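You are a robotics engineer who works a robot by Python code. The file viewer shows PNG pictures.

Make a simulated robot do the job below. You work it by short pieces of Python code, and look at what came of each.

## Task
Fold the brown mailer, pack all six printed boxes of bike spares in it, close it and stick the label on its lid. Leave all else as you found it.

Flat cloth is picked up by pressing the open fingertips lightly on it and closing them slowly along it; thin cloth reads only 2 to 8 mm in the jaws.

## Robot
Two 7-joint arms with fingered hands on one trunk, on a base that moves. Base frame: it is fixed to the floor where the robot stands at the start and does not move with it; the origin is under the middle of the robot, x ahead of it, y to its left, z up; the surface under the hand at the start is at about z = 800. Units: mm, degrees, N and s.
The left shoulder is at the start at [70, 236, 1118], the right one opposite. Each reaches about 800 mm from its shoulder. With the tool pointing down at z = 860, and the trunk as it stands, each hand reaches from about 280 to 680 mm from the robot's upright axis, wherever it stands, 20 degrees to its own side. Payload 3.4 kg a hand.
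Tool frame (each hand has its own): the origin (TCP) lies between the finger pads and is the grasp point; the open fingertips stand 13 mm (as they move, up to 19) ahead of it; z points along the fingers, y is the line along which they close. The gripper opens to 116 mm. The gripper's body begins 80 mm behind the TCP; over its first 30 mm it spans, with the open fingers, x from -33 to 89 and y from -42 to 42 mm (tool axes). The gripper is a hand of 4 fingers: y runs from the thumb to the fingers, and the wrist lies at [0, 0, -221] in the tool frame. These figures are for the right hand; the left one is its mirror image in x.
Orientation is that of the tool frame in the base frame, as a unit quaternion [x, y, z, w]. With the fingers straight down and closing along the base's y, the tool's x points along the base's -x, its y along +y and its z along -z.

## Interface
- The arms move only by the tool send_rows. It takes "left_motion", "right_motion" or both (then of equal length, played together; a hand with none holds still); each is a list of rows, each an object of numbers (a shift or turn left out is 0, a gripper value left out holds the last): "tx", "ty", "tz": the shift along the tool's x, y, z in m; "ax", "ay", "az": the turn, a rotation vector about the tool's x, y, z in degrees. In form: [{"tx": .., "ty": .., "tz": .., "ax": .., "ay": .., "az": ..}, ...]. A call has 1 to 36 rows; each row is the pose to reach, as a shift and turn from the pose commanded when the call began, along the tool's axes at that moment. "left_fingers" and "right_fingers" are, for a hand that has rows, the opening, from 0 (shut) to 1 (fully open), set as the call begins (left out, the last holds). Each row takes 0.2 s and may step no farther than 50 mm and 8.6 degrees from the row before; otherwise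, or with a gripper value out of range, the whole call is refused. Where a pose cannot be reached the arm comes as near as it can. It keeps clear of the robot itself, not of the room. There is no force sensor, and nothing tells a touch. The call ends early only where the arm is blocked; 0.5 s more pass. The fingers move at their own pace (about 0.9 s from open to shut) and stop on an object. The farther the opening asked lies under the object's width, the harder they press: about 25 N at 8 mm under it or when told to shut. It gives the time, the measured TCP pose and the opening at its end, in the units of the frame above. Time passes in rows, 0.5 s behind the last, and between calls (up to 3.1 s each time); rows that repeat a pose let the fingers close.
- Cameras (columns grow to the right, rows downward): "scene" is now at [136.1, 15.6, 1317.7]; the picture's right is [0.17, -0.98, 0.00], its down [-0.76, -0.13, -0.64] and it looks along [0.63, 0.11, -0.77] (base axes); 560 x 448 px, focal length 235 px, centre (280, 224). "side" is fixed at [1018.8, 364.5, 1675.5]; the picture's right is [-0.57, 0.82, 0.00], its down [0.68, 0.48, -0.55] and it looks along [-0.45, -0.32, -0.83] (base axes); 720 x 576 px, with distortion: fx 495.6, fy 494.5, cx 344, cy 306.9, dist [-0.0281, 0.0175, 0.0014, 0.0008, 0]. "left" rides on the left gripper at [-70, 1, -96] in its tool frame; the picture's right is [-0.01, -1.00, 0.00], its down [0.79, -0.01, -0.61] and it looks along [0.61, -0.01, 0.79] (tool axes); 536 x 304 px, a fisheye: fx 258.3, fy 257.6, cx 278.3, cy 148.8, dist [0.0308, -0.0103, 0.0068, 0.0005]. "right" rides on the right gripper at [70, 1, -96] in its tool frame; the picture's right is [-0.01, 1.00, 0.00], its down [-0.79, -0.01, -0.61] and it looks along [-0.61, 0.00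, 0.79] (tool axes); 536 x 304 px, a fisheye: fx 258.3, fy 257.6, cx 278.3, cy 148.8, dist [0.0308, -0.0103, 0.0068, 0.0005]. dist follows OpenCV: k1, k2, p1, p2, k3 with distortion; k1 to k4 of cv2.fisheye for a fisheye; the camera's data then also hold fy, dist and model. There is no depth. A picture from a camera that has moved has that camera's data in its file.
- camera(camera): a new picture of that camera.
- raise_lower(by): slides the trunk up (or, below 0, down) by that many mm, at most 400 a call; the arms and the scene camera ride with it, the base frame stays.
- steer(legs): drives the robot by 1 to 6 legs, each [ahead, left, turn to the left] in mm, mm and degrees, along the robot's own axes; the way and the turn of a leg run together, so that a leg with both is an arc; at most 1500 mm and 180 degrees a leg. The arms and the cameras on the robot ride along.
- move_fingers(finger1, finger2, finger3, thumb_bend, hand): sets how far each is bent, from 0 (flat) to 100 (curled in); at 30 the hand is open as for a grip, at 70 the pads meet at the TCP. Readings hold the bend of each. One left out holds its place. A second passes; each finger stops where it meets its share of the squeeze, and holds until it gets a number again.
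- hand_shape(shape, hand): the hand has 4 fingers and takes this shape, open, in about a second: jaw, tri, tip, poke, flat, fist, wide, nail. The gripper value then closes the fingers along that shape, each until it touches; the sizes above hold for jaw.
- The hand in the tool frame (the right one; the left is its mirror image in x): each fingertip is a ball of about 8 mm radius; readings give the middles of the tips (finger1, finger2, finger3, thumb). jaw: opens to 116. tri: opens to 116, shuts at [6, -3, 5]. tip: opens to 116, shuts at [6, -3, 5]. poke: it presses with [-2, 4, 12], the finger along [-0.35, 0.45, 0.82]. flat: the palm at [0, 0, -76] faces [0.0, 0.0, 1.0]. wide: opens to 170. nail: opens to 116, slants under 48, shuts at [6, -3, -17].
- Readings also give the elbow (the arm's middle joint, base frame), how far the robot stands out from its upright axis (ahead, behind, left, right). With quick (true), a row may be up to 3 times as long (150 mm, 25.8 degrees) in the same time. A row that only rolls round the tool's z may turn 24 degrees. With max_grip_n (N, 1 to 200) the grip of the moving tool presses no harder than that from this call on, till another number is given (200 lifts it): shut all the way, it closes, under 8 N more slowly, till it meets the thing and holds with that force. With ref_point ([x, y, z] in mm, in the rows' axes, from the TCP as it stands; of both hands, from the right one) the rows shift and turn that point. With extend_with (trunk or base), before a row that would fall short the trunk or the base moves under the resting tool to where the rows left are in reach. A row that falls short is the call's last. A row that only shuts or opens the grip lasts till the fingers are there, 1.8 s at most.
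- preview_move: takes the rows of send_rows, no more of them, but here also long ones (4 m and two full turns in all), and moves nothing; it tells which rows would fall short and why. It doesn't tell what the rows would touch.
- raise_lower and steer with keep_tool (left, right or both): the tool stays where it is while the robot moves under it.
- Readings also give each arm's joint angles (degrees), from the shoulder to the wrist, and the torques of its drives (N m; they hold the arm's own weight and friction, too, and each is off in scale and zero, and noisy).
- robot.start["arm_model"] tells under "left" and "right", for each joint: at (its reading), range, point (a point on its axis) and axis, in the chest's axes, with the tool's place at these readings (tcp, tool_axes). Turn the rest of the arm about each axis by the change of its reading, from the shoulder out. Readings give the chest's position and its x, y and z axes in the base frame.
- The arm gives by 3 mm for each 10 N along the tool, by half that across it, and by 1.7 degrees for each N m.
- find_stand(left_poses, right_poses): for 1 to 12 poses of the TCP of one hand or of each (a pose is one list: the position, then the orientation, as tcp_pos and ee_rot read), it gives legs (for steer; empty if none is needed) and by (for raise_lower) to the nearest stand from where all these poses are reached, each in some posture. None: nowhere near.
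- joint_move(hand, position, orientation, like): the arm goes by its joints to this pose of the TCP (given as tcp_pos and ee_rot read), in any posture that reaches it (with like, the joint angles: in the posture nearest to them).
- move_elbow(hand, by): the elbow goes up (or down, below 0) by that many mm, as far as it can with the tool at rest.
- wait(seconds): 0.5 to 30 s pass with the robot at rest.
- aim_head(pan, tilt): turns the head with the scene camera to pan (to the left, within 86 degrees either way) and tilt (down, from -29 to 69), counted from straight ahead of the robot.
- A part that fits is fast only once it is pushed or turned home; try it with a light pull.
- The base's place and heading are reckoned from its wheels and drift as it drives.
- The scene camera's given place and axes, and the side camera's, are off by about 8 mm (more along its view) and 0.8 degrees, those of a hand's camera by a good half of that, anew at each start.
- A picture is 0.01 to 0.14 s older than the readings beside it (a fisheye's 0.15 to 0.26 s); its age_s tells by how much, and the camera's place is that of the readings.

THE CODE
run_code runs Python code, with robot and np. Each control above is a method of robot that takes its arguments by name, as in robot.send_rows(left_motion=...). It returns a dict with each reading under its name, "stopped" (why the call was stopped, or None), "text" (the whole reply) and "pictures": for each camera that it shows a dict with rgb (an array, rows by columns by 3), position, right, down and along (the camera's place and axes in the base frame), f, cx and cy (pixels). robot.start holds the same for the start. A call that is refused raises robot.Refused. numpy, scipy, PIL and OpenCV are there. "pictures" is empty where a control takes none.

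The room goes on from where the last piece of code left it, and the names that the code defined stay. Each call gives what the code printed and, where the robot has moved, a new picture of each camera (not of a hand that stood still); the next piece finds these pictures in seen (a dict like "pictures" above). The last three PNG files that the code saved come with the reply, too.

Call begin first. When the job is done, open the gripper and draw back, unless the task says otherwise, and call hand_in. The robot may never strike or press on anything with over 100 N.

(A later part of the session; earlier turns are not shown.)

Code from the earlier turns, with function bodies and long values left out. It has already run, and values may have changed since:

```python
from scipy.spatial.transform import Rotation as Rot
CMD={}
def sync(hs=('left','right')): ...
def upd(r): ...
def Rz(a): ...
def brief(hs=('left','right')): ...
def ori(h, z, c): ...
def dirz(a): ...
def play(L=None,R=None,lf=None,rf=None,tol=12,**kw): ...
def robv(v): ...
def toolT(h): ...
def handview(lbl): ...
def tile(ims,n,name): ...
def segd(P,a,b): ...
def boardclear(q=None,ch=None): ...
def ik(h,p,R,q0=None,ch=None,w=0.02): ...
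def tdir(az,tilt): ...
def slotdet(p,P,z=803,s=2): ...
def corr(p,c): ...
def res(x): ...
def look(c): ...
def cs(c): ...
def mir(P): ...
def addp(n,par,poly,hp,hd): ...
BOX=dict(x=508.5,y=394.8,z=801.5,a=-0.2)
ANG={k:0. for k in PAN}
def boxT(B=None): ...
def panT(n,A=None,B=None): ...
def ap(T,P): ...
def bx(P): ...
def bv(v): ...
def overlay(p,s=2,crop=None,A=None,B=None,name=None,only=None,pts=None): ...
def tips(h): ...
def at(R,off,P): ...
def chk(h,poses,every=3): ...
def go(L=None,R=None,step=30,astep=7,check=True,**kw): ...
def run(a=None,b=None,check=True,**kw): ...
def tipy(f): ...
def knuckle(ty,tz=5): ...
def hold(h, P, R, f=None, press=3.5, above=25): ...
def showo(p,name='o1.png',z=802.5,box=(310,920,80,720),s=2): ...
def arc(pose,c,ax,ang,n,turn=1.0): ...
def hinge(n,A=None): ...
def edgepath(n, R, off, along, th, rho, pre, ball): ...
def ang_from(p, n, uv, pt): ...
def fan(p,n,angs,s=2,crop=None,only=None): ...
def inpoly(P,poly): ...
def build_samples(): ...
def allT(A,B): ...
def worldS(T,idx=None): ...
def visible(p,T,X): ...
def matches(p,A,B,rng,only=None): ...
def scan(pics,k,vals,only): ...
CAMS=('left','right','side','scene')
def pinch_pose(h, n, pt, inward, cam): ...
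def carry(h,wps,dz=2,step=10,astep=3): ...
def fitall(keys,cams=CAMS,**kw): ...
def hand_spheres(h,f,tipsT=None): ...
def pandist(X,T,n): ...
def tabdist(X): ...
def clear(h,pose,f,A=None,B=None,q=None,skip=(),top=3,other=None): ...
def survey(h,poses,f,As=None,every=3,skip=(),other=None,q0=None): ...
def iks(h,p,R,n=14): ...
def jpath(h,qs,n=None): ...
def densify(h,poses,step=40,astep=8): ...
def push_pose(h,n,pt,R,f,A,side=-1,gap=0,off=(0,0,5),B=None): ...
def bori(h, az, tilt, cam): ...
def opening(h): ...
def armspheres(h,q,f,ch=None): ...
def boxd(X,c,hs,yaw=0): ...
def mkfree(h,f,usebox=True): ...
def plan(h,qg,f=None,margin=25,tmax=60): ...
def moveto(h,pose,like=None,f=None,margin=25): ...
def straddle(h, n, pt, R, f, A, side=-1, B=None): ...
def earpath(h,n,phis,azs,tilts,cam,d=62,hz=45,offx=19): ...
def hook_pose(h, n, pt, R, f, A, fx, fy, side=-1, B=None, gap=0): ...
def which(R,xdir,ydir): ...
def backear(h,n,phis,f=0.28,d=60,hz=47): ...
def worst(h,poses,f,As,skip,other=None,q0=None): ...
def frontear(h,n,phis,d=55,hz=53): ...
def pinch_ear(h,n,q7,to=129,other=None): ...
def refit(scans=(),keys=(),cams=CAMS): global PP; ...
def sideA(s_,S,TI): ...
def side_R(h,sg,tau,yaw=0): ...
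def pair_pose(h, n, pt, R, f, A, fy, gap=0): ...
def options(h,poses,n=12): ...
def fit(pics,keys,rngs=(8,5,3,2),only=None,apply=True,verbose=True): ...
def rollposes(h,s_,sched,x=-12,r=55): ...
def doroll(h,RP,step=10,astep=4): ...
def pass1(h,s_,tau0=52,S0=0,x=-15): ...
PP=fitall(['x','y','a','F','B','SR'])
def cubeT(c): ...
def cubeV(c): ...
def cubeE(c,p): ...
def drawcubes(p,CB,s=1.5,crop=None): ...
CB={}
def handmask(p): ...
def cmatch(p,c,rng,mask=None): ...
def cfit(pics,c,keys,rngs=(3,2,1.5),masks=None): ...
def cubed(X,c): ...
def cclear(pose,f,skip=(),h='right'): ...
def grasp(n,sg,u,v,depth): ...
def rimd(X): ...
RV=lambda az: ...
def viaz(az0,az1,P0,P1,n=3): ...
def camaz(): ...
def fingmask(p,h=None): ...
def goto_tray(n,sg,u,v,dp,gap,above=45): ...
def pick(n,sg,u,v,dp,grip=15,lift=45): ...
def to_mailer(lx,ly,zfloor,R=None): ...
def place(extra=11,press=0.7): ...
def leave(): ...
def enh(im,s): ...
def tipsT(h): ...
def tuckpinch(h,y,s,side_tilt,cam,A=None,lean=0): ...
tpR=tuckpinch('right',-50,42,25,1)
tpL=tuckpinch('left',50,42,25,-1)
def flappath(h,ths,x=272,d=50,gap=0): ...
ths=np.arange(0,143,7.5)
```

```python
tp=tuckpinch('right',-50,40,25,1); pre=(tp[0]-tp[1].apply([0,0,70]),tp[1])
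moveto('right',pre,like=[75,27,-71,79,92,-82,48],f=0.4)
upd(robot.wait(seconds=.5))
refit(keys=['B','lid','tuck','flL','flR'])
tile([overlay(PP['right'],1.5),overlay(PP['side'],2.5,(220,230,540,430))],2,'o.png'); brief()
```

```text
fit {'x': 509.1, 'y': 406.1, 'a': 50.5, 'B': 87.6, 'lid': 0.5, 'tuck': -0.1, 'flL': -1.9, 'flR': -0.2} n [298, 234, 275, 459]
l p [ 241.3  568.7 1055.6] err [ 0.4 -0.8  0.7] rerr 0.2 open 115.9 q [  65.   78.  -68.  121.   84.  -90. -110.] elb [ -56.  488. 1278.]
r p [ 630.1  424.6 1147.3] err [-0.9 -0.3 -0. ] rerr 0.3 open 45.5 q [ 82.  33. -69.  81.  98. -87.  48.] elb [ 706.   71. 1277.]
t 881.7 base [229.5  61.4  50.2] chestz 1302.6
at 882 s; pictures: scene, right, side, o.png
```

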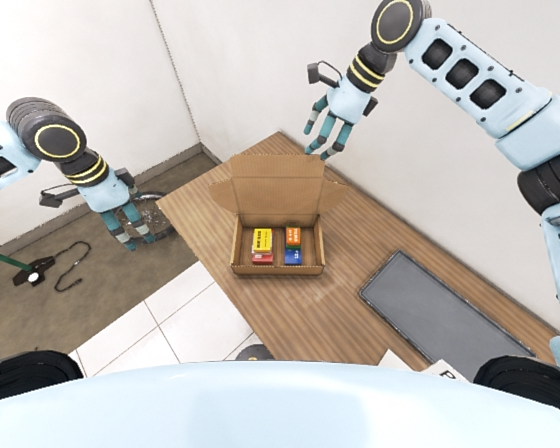

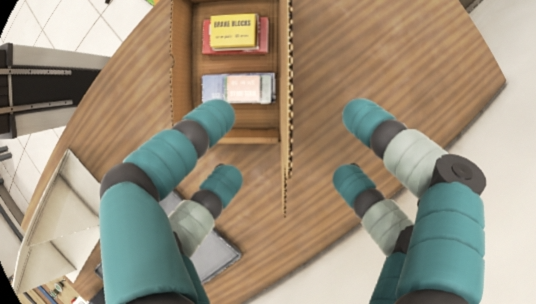

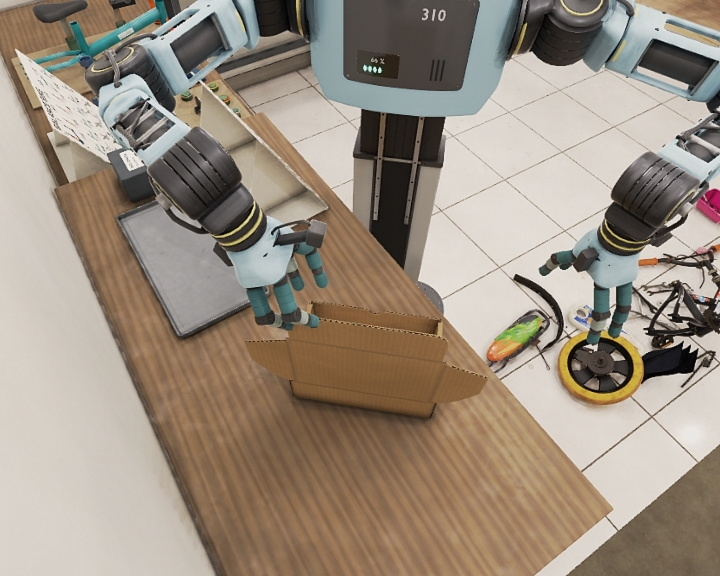

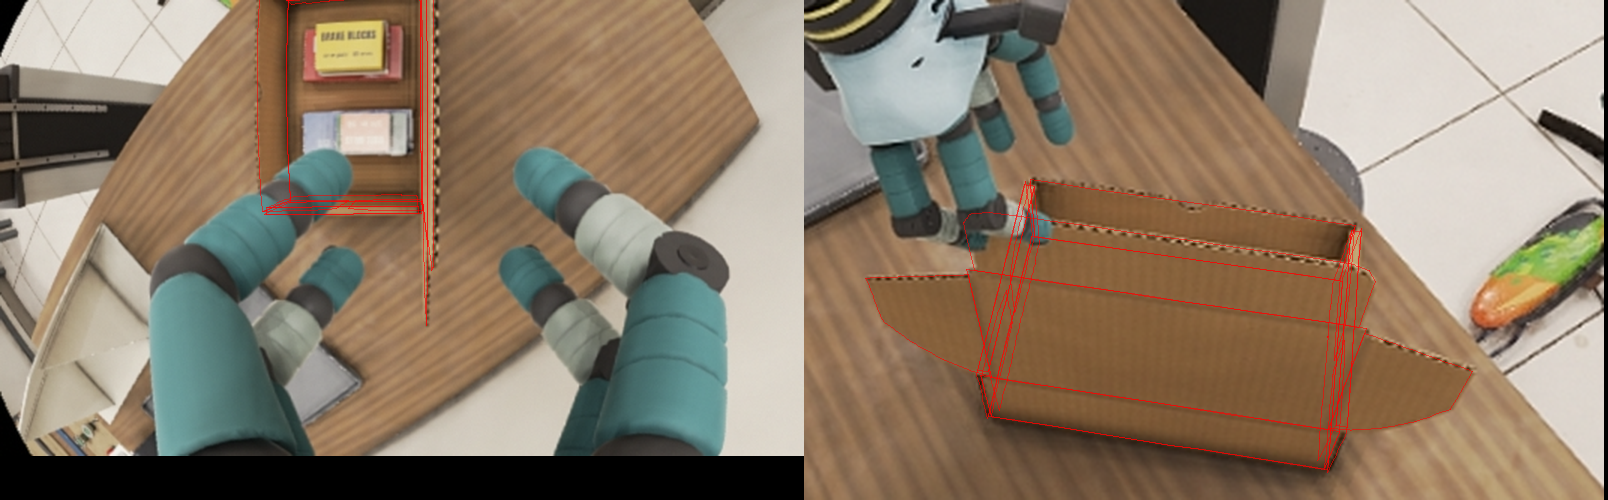

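```python
tp=tuckpinch('right',-50,38,25,1)
go(R=[tp],step=20); play(R=[CMD['right']]*3,rf=0.0,max_grip_n=20); print(tipsT('right'))
ps,As=flappath('left',[0],d=52,gap=18)
pre=(ps[0][0]+[0,0,50],ps[0][1])
moveto('left',pre,like=[74,19,-76,49,79,-97,-61],f=0.0)
go(L=ps,step=25)
upd(robot.wait(seconds=.5))
refit(keys=['B','lid','tuck','flL','flR'])
tile([overlay(PP['left'],1.5),overlay(PP['side'],2.5,(220,230,540,430))],2,'o.png'); brief()
```

```text
[[18.8, 7.9, 2.9], [-19.3, 5.6, 3.5], [-18.6, -8.0, -0.2], [19.0, -4.6, 3.9]]
fit {'x': 505.9, 'y': 405.8, 'a': 48.3, 'B': 88.7, 'lid': -2.8, 'tuck': 1.6, 'flL': 0.8, 'flR': -7.3} n [150, 129, 222, 429]
l p [466.7 615.6 992.4] err [ 2.7 -2.4 -0. ] rerr 0.4 open 0.0 q [ 74.  14. -71.  40.  74. -98. -65.] elb [ 232.  490. 1236.]
r p [ 607.5  442.3 1083. ] err [ 0.3 -0.9  1.1] rerr 0.4 open 3.9 q [ 76.  29. -72.  80.  94. -81.  48.] elb [ 699.   82. 1246.]
t 896.6 base [229.5  61.4  50.2] chestz 1302.9
at 897 s; pictures: scene, right, left, side, o.png
```

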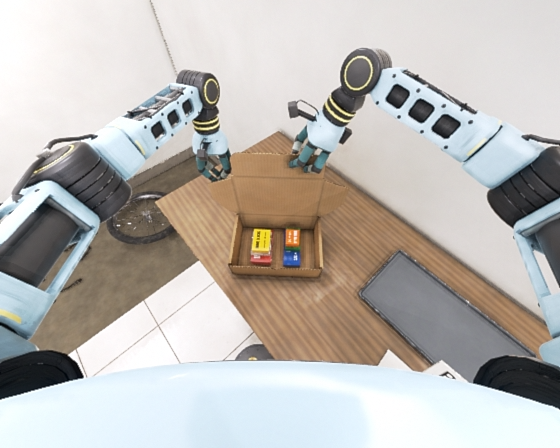

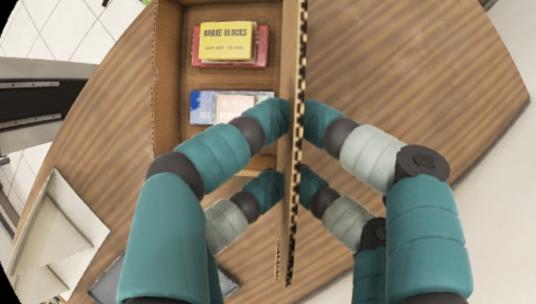

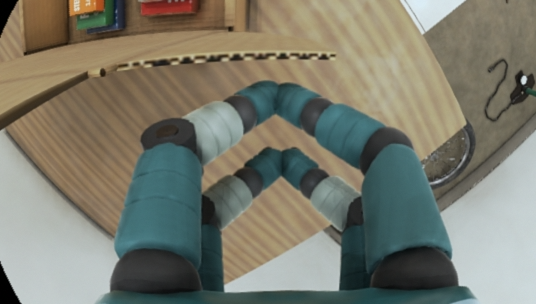

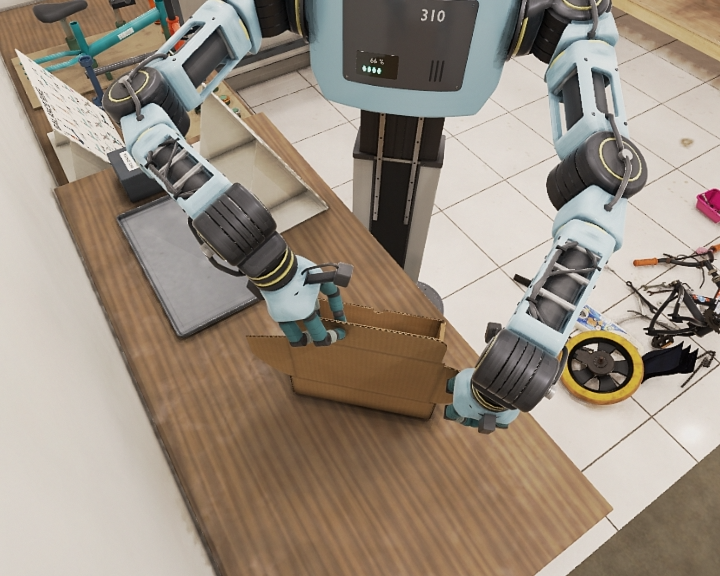

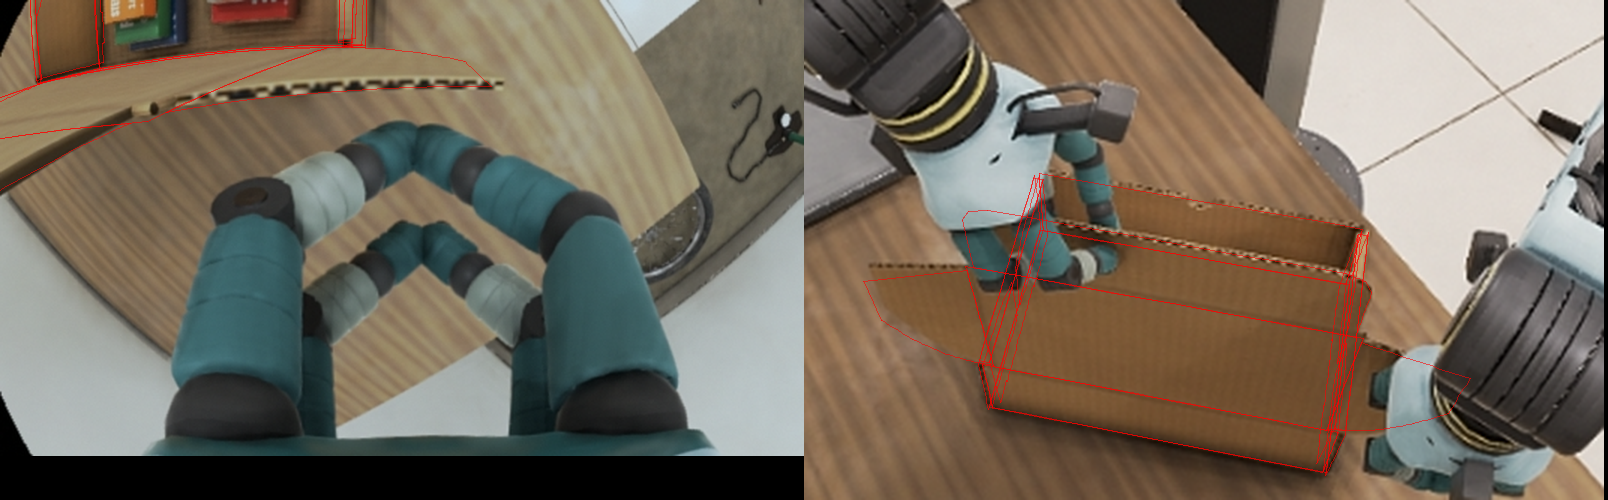

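```python
play(R=[CMD['right']]*3,rf=0.2); upd(robot.wait(seconds=.5))
ANG.update(B=87.5,lid=.5,tuck=0,flL=0,flR=0)
refit(keys=['B','lid'])
i1=overlay(PP['side'],2.5,(220,230,540,430))
tp=tuckpinch('right',-50,38,25,1); go(R=[tp])
play(R=[CMD['right']]*4,rf=0.0,max_grip_n=7); print(tipsT('right')); upd(robot.wait(seconds=.5))
refit(keys=['B','lid','tuck'])
tile([overlay(PP['left'],1.5),overlay(PP['right'],1.5),i1,overlay(PP['side'],2.5,(220,230,540,430))],2,'o.png'); brief()
```

```text
fit {'x': 506.2, 'y': 405.9, 'a': 48.4, 'B': 88.8, 'lid': -1.9} n [158, 156, 229, 432]
[[19.2, 7.4, 4.3], [-18.9, 7.2, 4.4], [-19.2, -6.9, 4.1], [20.0, -7.3, 3.6]]
fit {'x': 506.3, 'y': 406.1, 'a': 48.7, 'B': 87.5, 'lid': 0.4, 'tuck': 0.4} n [157, 201, 230, 439]
l p [466.4 615.6 992.6] err [ 2.4 -2.4  0.2] rerr 0.4 open 0.0 q [ 74.  14. -71.  40.  74. -98. -65.] elb [ 230.  491. 1235.]
r p [ 605.8  441.2 1082.9] err [-1.5 -0.   1.2] rerr 0.4 open 0.6 q [ 75.  29. -72.  80.  94. -81.  50.] elb [ 698.   80. 1247.]
t 902.2 base [229.5  61.4  50.2] chestz 1302.9
at 902 s; pictures: scene, right, side, o.png
```

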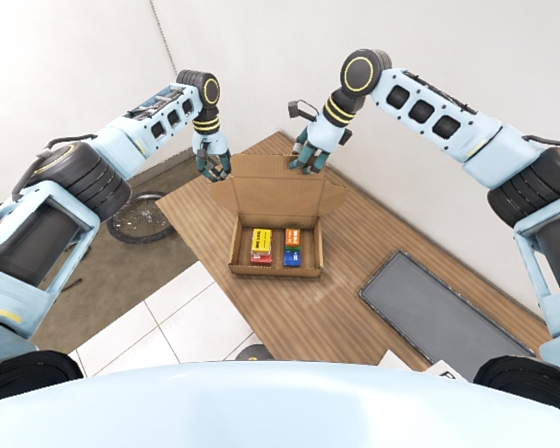

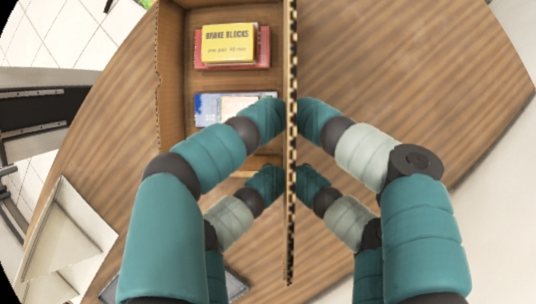

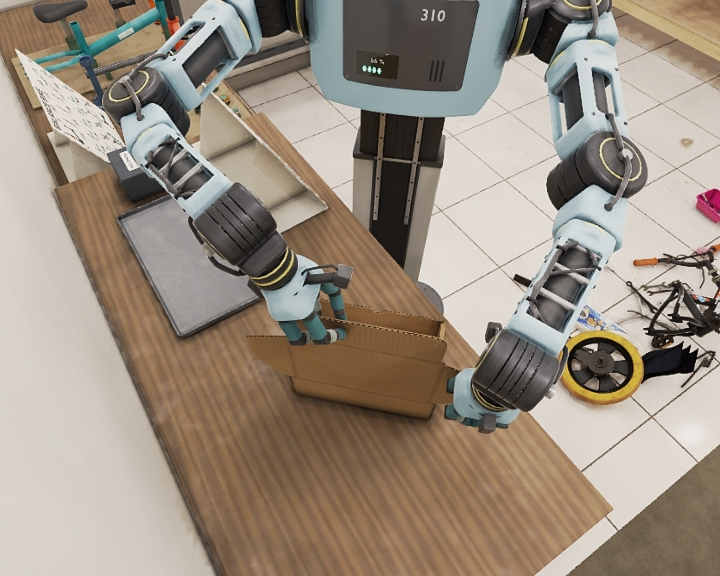

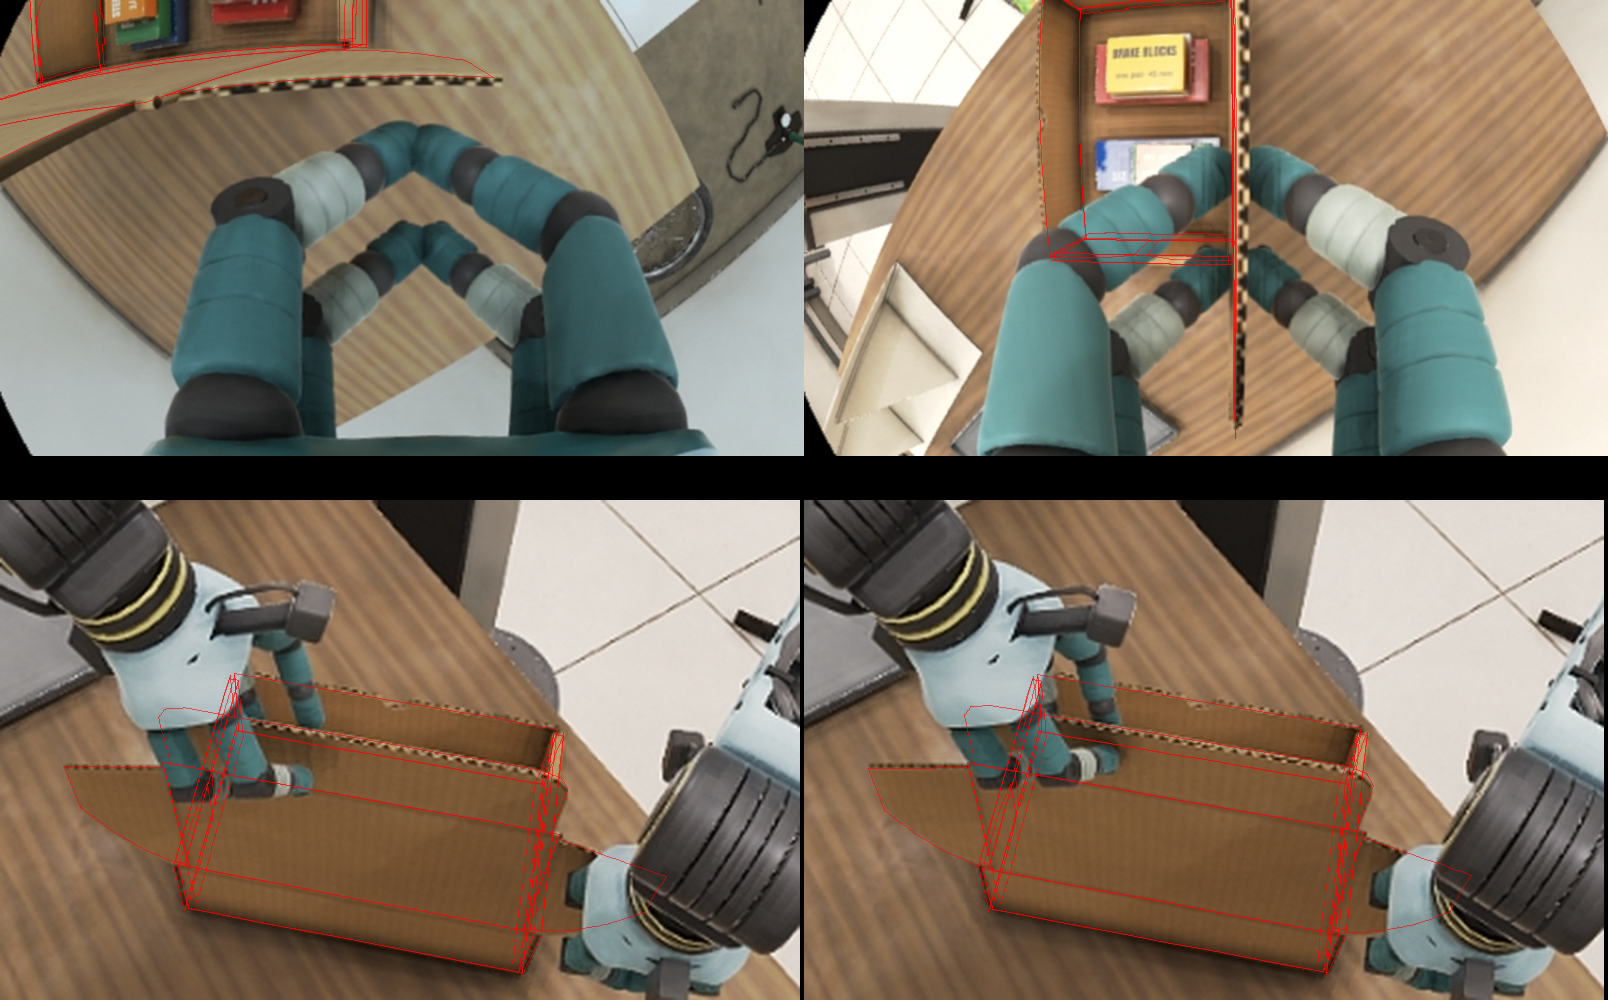

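```python
def doflap(h,ths,**kw):
    ps,As=flappath(h,ths,d=52,**kw); k='L' if h=='left' else 'R'
    go(**{k:ps},step=14,astep=7.6); ANG['fl'+k]=float(ths[-1]); upd(robot.wait(seconds=.5))
def view(crop_side=(220,230,540,430),crop_scene=(190,110,390,290)):
    tile([overlay(PP['left'],1.5),overlay(PP['right'],1.5),overlay(PP['side'],2.5,crop_side),overlay(PP['scene'],4,crop_scene)],2,'o.png')
doflap('left',np.arange(0,61,7.5))
refit(keys=['B','lid','tuck','flL']); view(); print(tipsT('right'))
```

```text
fit {'x': 508.1, 'y': 397.3, 'a': 51.0, 'B': 85.7, 'lid': -2.2, 'tuck': 14.9, 'flL': 56.7} n [65, 75, 163, 428]
[[19.3, 6.0, 4.1], [-19.0, 9.9, 4.9], [-18.5, -5.2, 4.2], [17.8, -9.4, 4.8]]
at 905 s; pictures: scene, left, side, o.png
```

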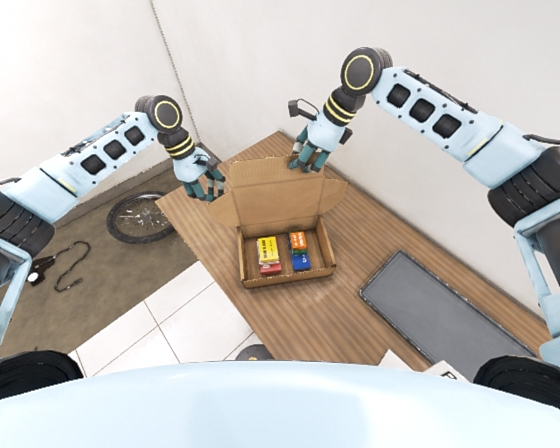

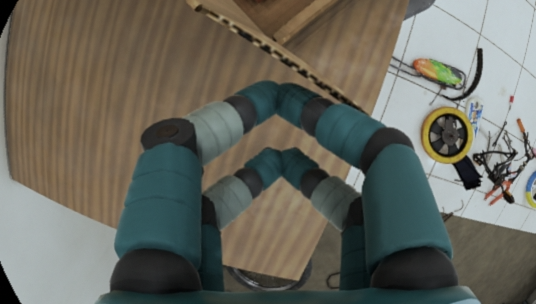

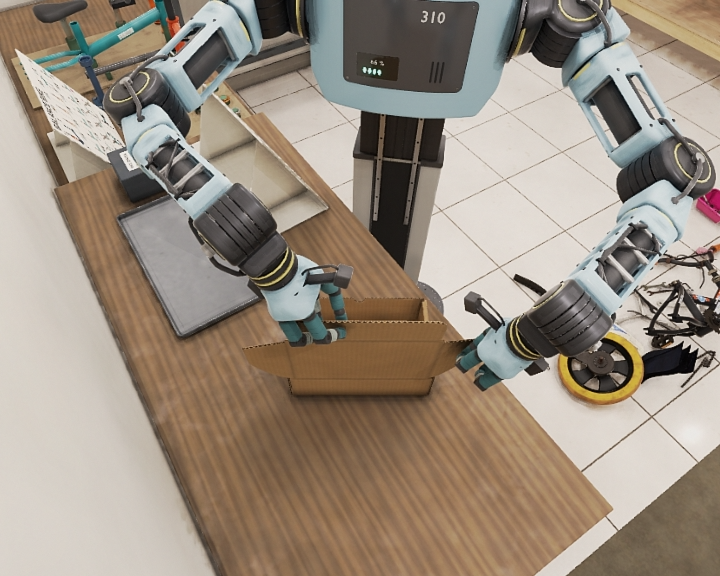

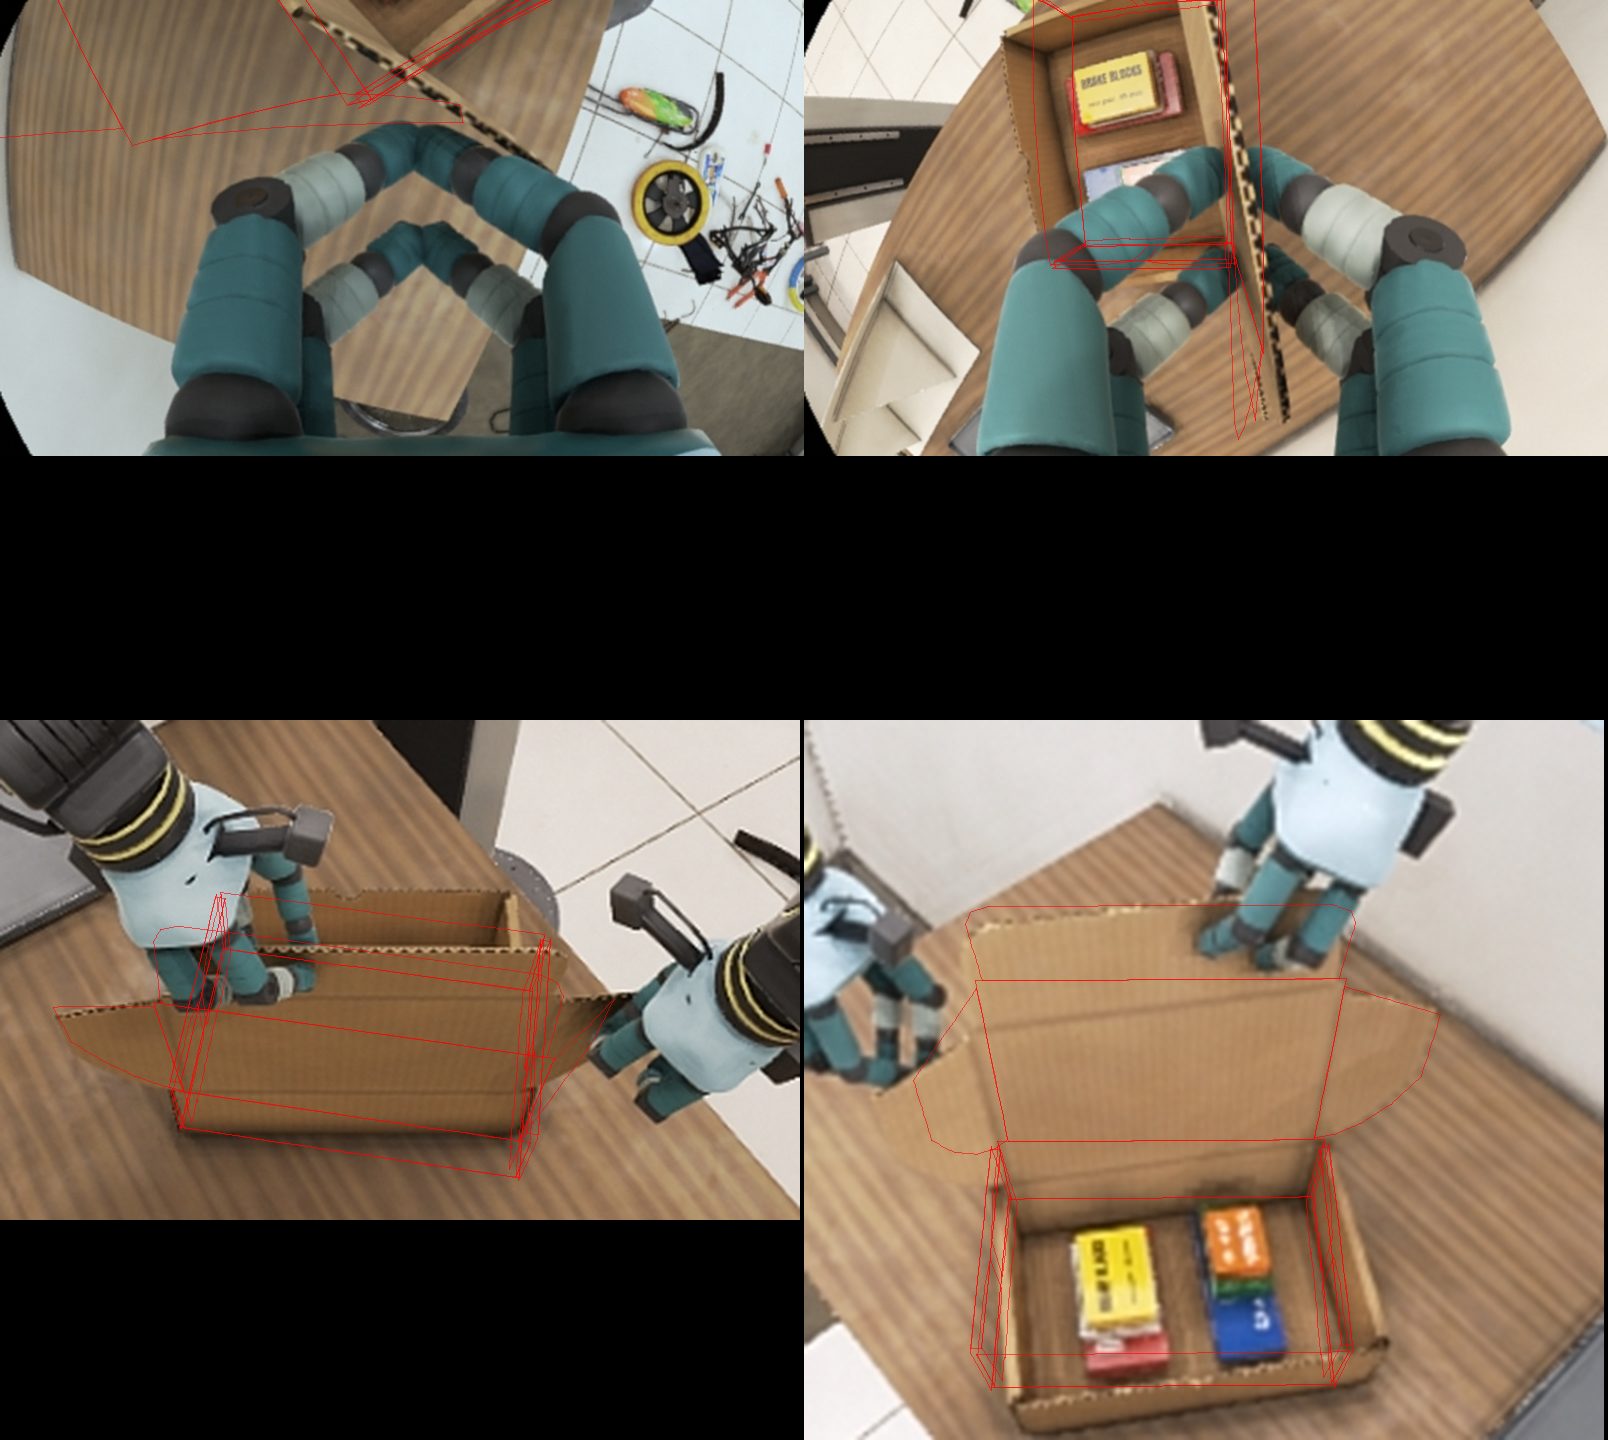

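```python
p,R=CMD['left']; b=Rz(48.7).apply([0.75,0.66,0])
go(L=[(p+b*30,R),(p+b*40+[0,0,50],R)],step=10)
play(R=[CMD['right']]*3,rf=0.35,max_grip_n=200)
p,R=CMD['right']; go(R=[(p-R.apply([0,0,70]),R)])
upd(robot.wait(seconds=.5))
ANG.update(B=87.5,lid=.5,tuck=0,flL=0,flR=0); BOX.update(x=508,y=385,a=57)
PP={c_:look(c_) for c_ in CAMS}
best=None
for a_ in (53,56,59,62):
    for y_ in (375,385,395):
        BOX.update(x=510,y=y_,a=a_); fit([PP['side'],PP['scene']],['x','y','a'],rngs=(8,5,3),verbose=False)
        sc_=sum(matches(p,ANG,BOX,1.5,None)[3].sum() for p in (PP['side'],PP['scene']))
        if best is None or sc_>best[0]: best=(sc_,dict(BOX))
BOX.update(best[1]); refit(keys=['F','B','lid','tuck','flL','flR']); view()
```

```text
fit {'x': 507.9, 'y': 374.9, 'a': 59.4, 'F': 87.1, 'B': 86.6, 'lid': -0.2, 'tuck': -1.1, 'flL': -0.1, 'flR': 2.9} n [51, 255, 260, 473]
at 911 s; pictures: scene, right, left, side, o.png
```

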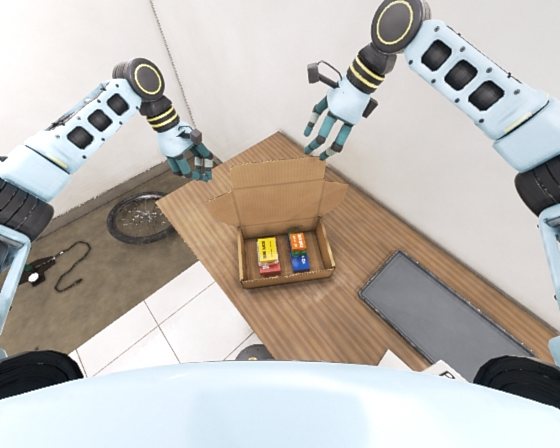

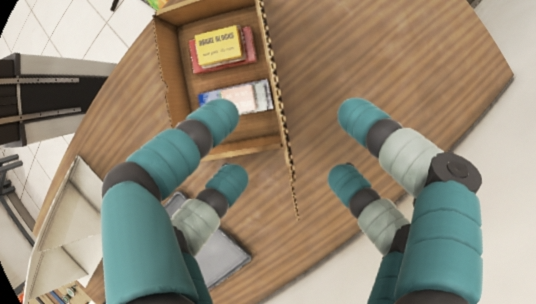

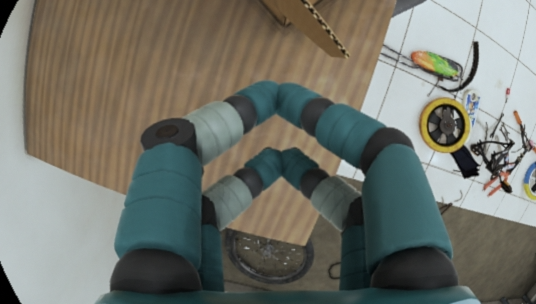

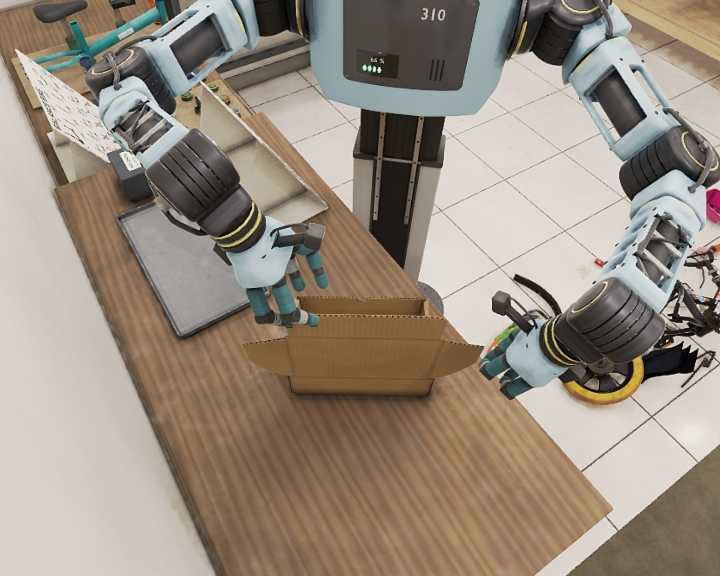

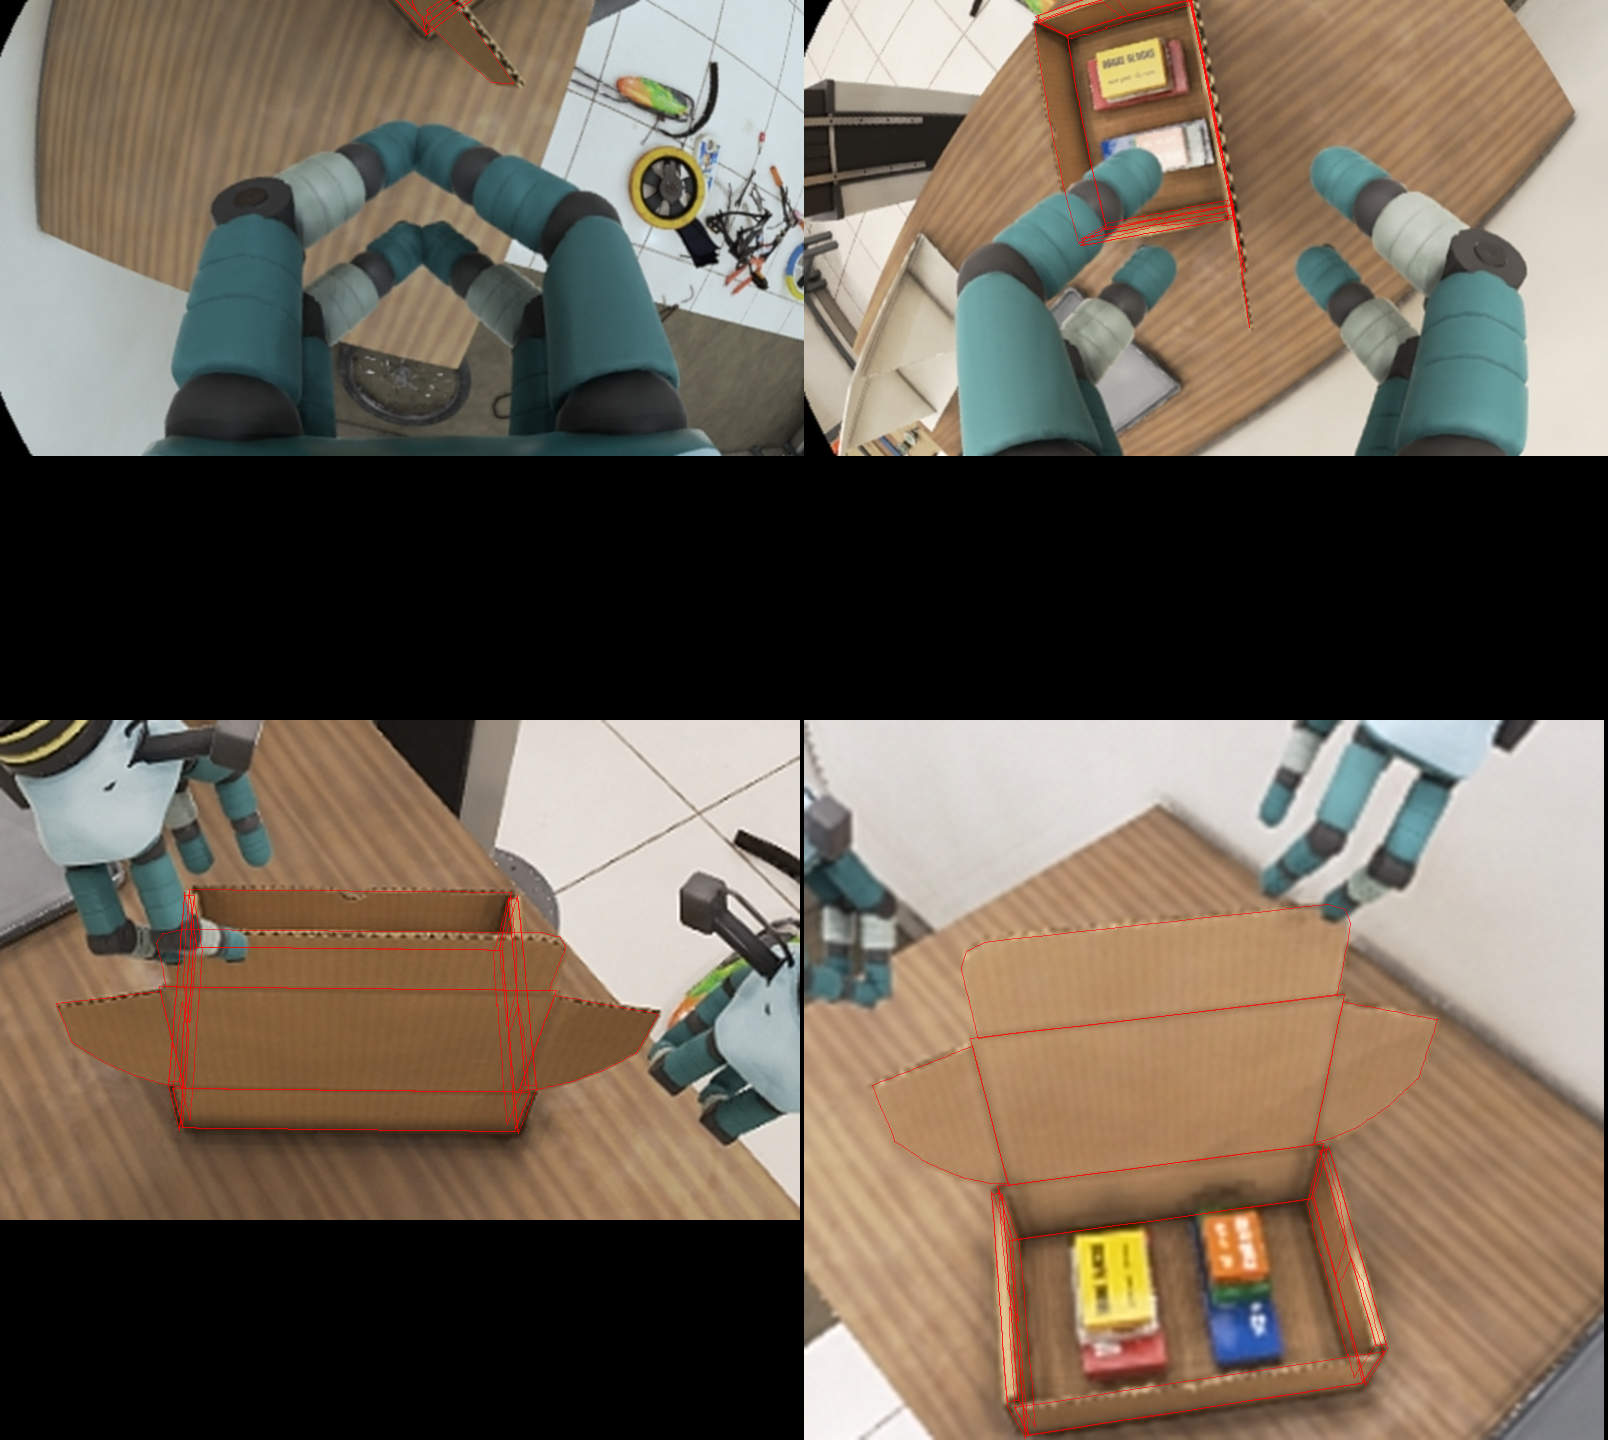

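```python
def flappinch(h,th,d=41,x=276,al=20,be=22,A0=None,B=None):
    sg=1 if h=='left' else -1; n='flL' if sg>0 else 'flR'; A=dict(A0 or ANG); A[n]=th; T=panT(n,A,B)
    z=np.array([-np.cos(np.radians(al)),-sg*np.sin(np.radians(al)),0])*np.cos(np.radians(be))+np.array([0,0,np.sin(np.radians(be))])
    c=np.array([-np.sin(np.radians(al)),sg*np.cos(np.radians(al)),0])
    R=ori(h,T[:3,:3]@z,T[:3,:3]@c)
    return (ap(T,[x,sg*(117.5+d),0])-R.apply([0,0,5]),R),A
ths=np.arange(0,141,7.)
for h,q0 in (('left',[74,19,-76,49,79,-97,-140]),('right',[78,17,-84,46,86,-94,-140])):
    n='flL' if h=='left' else 'flR'; o='right' if h=='left' else 'left'; q=np.array(q0,float)
    for th in ths[::4]:
        ps,A=flappinch(h,th); A['flL']=A['flR']=th; q,e1,e2=ik(h,*ps,q)
        print(h,th,round(e1,1),q.round(0),clear(h,ps,.04,A,q=q,skip=((n,'tip'),),other=(flappinch(o,th)[0],.04),top=4))
```

```text
left 0.0 0.0 [  63.   34.  -65.   67.   98.  -97. -144.] [(4, 'flL', 'dist'), (15, 'lid', 'tip'), (31, 'tuck', 'dist'), (108, 'B', 'tip')]
left 28.0 0.0 [  55.   48.  -62.   90.   97.  -81. -111.] [(4, 'flL', 'dist'), (15, 'lid', 'tip'), (30, 'tuck', 'dist'), (107, 'SL', 'tip')]
left 56.0 0.0 [ 49.  56. -61. 109.  85. -67. -74.] [(4, 'flL', 'dist'), (15, 'lid', 'tip'), (28, 'tuck', 'dist'), (104, 'SL', 'tip')]
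left 84.0 0.0 [ 45.  55. -60. 121.  61. -67. -31.] [(4, 'flL', 'dist'), (15, 'lid', 'tip'), (25, 'tuck', 'dist'), (101, 'IL', 'tip')]
left 112.0 0.0 [ 43.  43. -61. 123.  40. -83.   5.] [(4, 'flL', 'dist'), (10, 'lid', 'tip'), (15, 'tuck', 'dist'), (103, 'IL', 'tip')]
left 140.0 0.0 [  45.   28.  -63.  114.   28. -101.   31.] [(-3, 'lid', 'dist'), (-3, 'tuck', 'dist'), (4, 'flL', 'dist'), (20, 'hand', 'cam')]
right 0.0 6.4 [  73.   13.  -70.   33.   90. -105. -171.] [(4, 'flR', 'dist'), (15, 'lid', 'tip'), (31, 'tuck', 'dist'), (44, 'wall', 'wrist')]
right 28.0 0.0 [  65.   30.  -64.   60.   95.  -95. -138.] [(4, 'flR', 'dist'), (15, 'lid', 'tip'), (30, 'tuck', 'dist'), (57, 'wall', 'wrist')]
right 56.0 0.0 [  56.   44.  -61.   86.   92.  -80. -102.] [(4, 'flR', 'dist'), (15, 'lid', 'tip'), (28, 'tuck', 'dist'), (99, 'wall', 'wrist')]
right 84.0 0.0 [ 50.  49. -60. 105.  77. -69. -63.] [(4, 'flR', 'dist'), (15, 'lid', 'tip'), (25, 'tuck', 'dist'), (101, 'SR', 'tip')]
right 112.0 0.0 [ 47.  45. -59. 114.  54. -74. -22.] [(4, 'flR', 'dist'), (10, 'lid', 'tip'), (15, 'tuck', 'dist'), (102, 'IR', 'tip')]
right 140.0 0.0 [ 47.  33. -61. 112.  36. -89.  10.] [(-3, 'lid', 'dist'), (-3, 'tuck', 'dist'), (4, 'flR', 'dist'), (20, 'hand', 'cam')]
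at 911 s; pictures: none, as the robot has not moved
```

```python
RF=bori('right',0,0,[-1,0,0])
moveto('right',(bx([-8,-124.5,125]),RF),like=[85,30,-94,100,85,-84,-18],f=0.4)
upd(robot.wait(seconds=.5))
refit(keys=['B','lid'])
RF=bori('right',0,0,[-1,0,0])
g=(bx([-5,-124.5,48]),RF); print(clear('right',g,.4))
for n,c in CB.items():
    l={'red':(3,48),'blue':(6,-46),'green':(27,-46),'white':(8,48),'yellow':(7,47),'orange':(23,-46)}[n]; c['loc']=l
def updCB():
    for c in CB.values(): cc=bx([*c['loc'],0]); c.update(x=cc[0],y=cc[1],a=BOX['a'])
updCB(); print(cclear(g,.3))
view()
```

```text
fit {'x': 506.8, 'y': 375.8, 'a': 59.3, 'B': 87.6, 'lid': -1.5} n [52, 201, 270, 402]
[(18, 'IR', 'tip'), (18, 'SR', 'tip'), (21, 'eBR', 'tip')]
[('orange', 12.9), ('green', 19.2), ('blue', 27.1)]
at 920 s; pictures: scene, right, side, o.png
```

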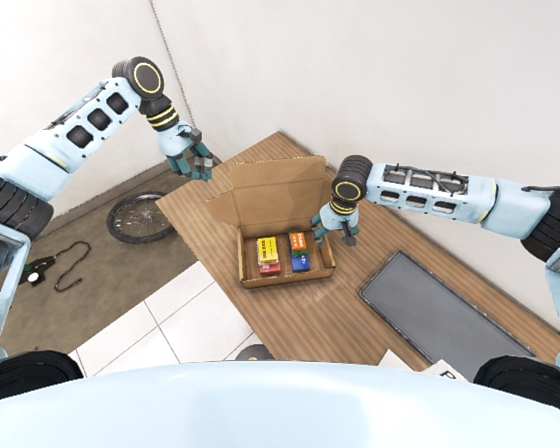

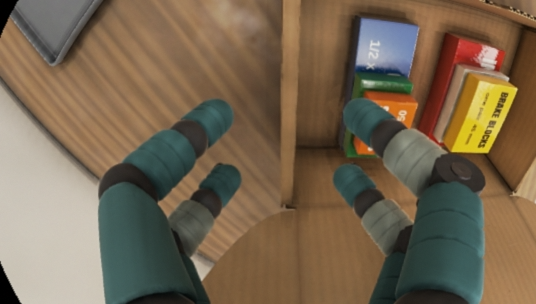

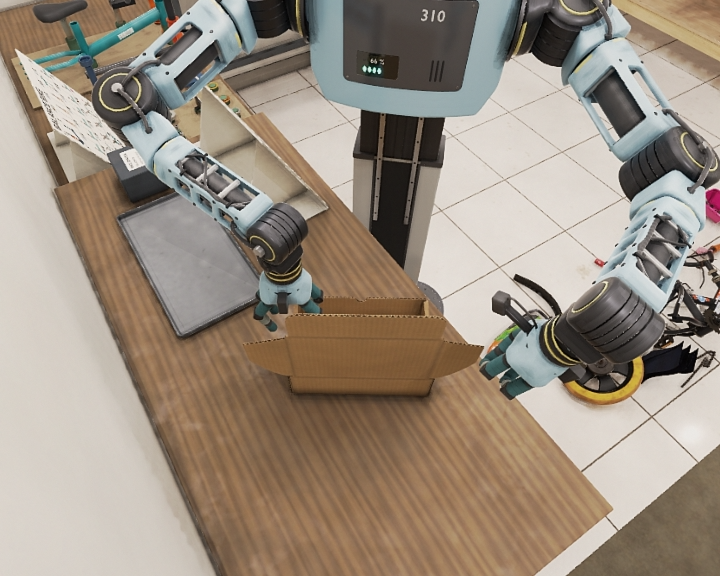

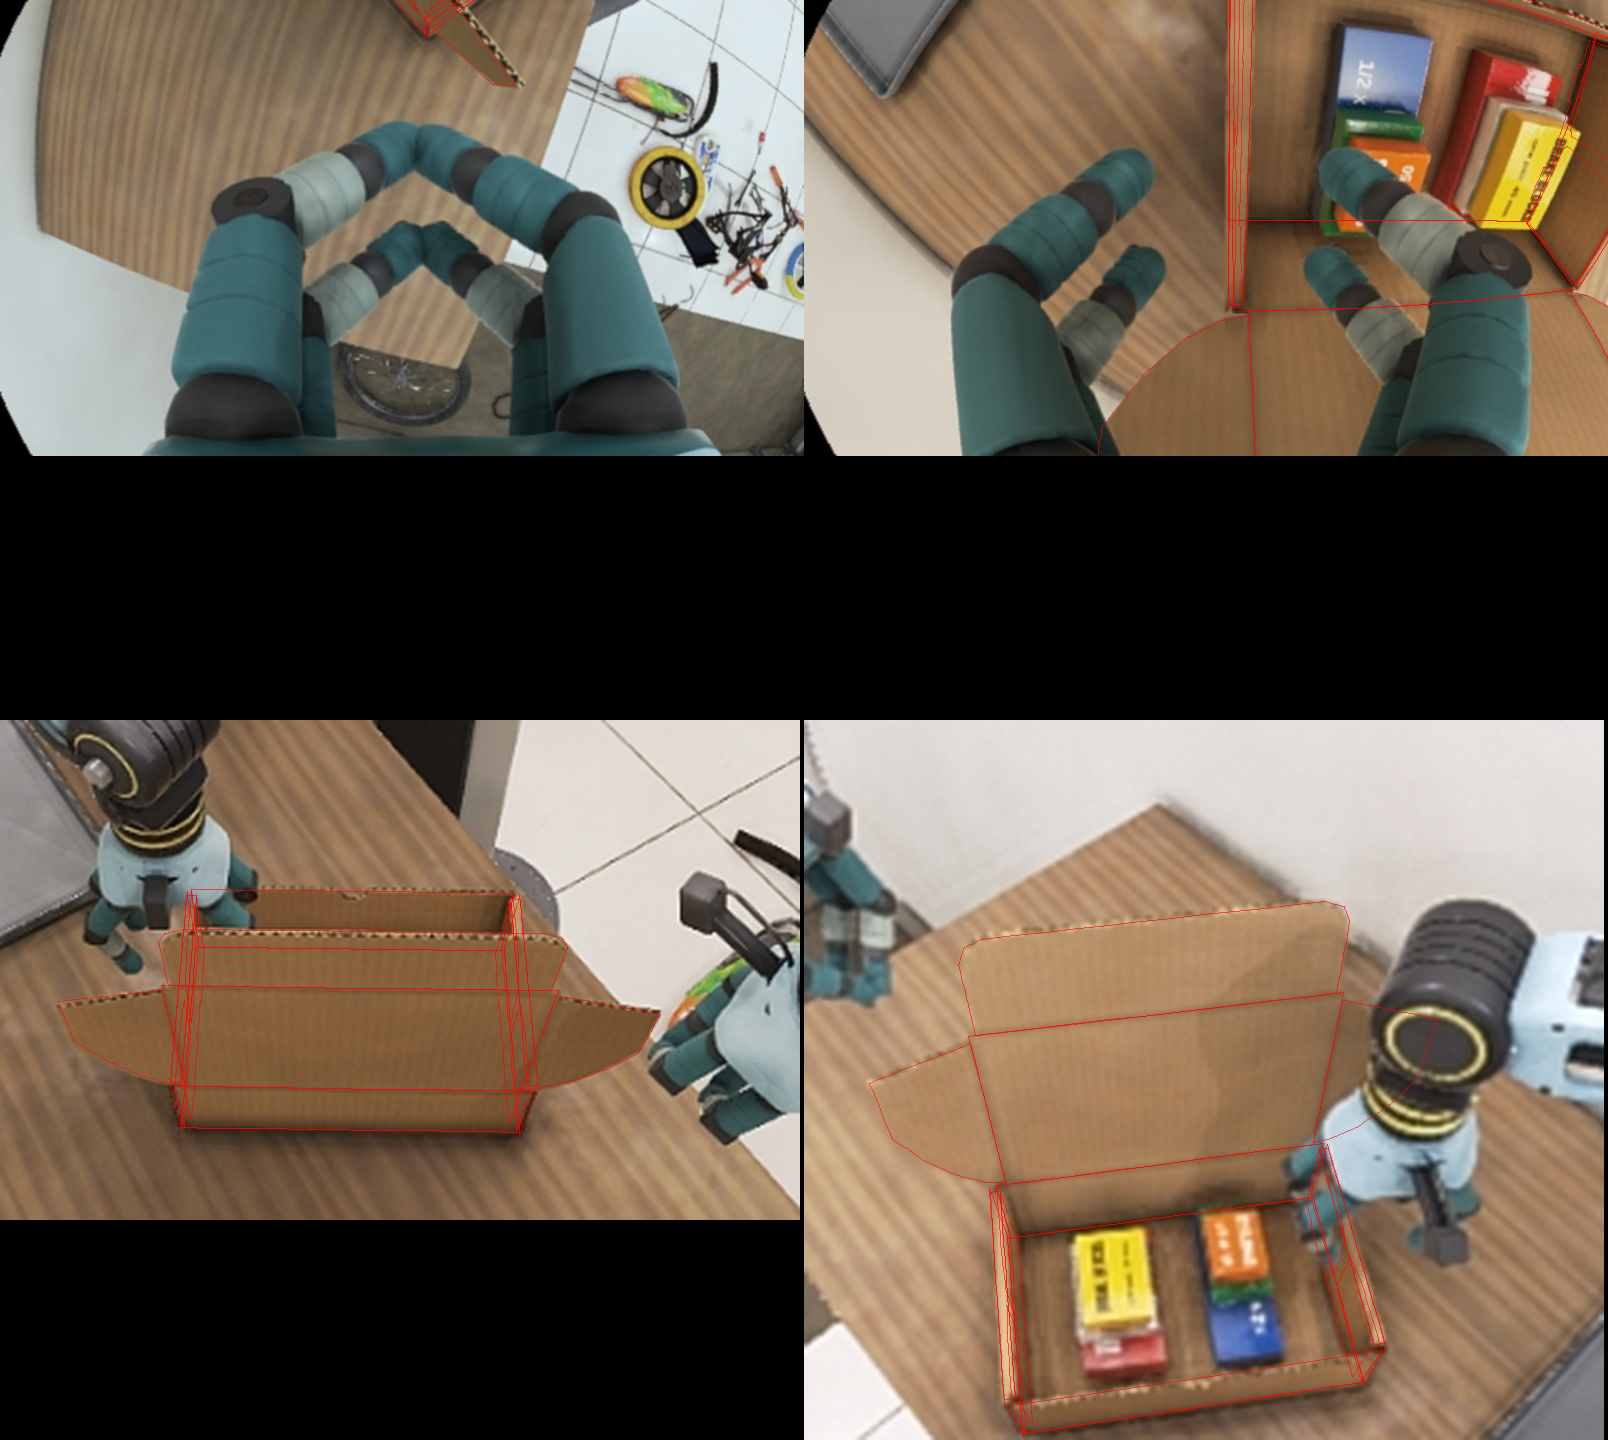

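```python
p,R=CMD['left']; go(L=[(p+[-40,20,50],R)],R=[(bx([-5,-124.5,100]),RF)])
go(R=[(bx([-5,-124.5,55]),RF)],step=15,rf=.3)
play(R=[CMD['right']]*3,rf=0.0,max_grip_n=16)
carry('right',[(497,380,47)],dz=0,step=6,astep=1.5)
play(R=[CMD['right']]*3,rf=0.3)
p,R=CMD['right']; go(R=[(p+[0,0,85],R)])
upd(robot.wait(seconds=0.5))
BOX['a']+=1.5
refit(keys=['F','B','lid']); updCB(); view()
```

```text
fit {'x': 491.7, 'y': 375.6, 'a': 49.9, 'F': 86.8, 'B': 87.7, 'lid': 0.1} n [38, 170, 238, 416]
at 931 s; pictures: scene, right, left, side, o.png
```

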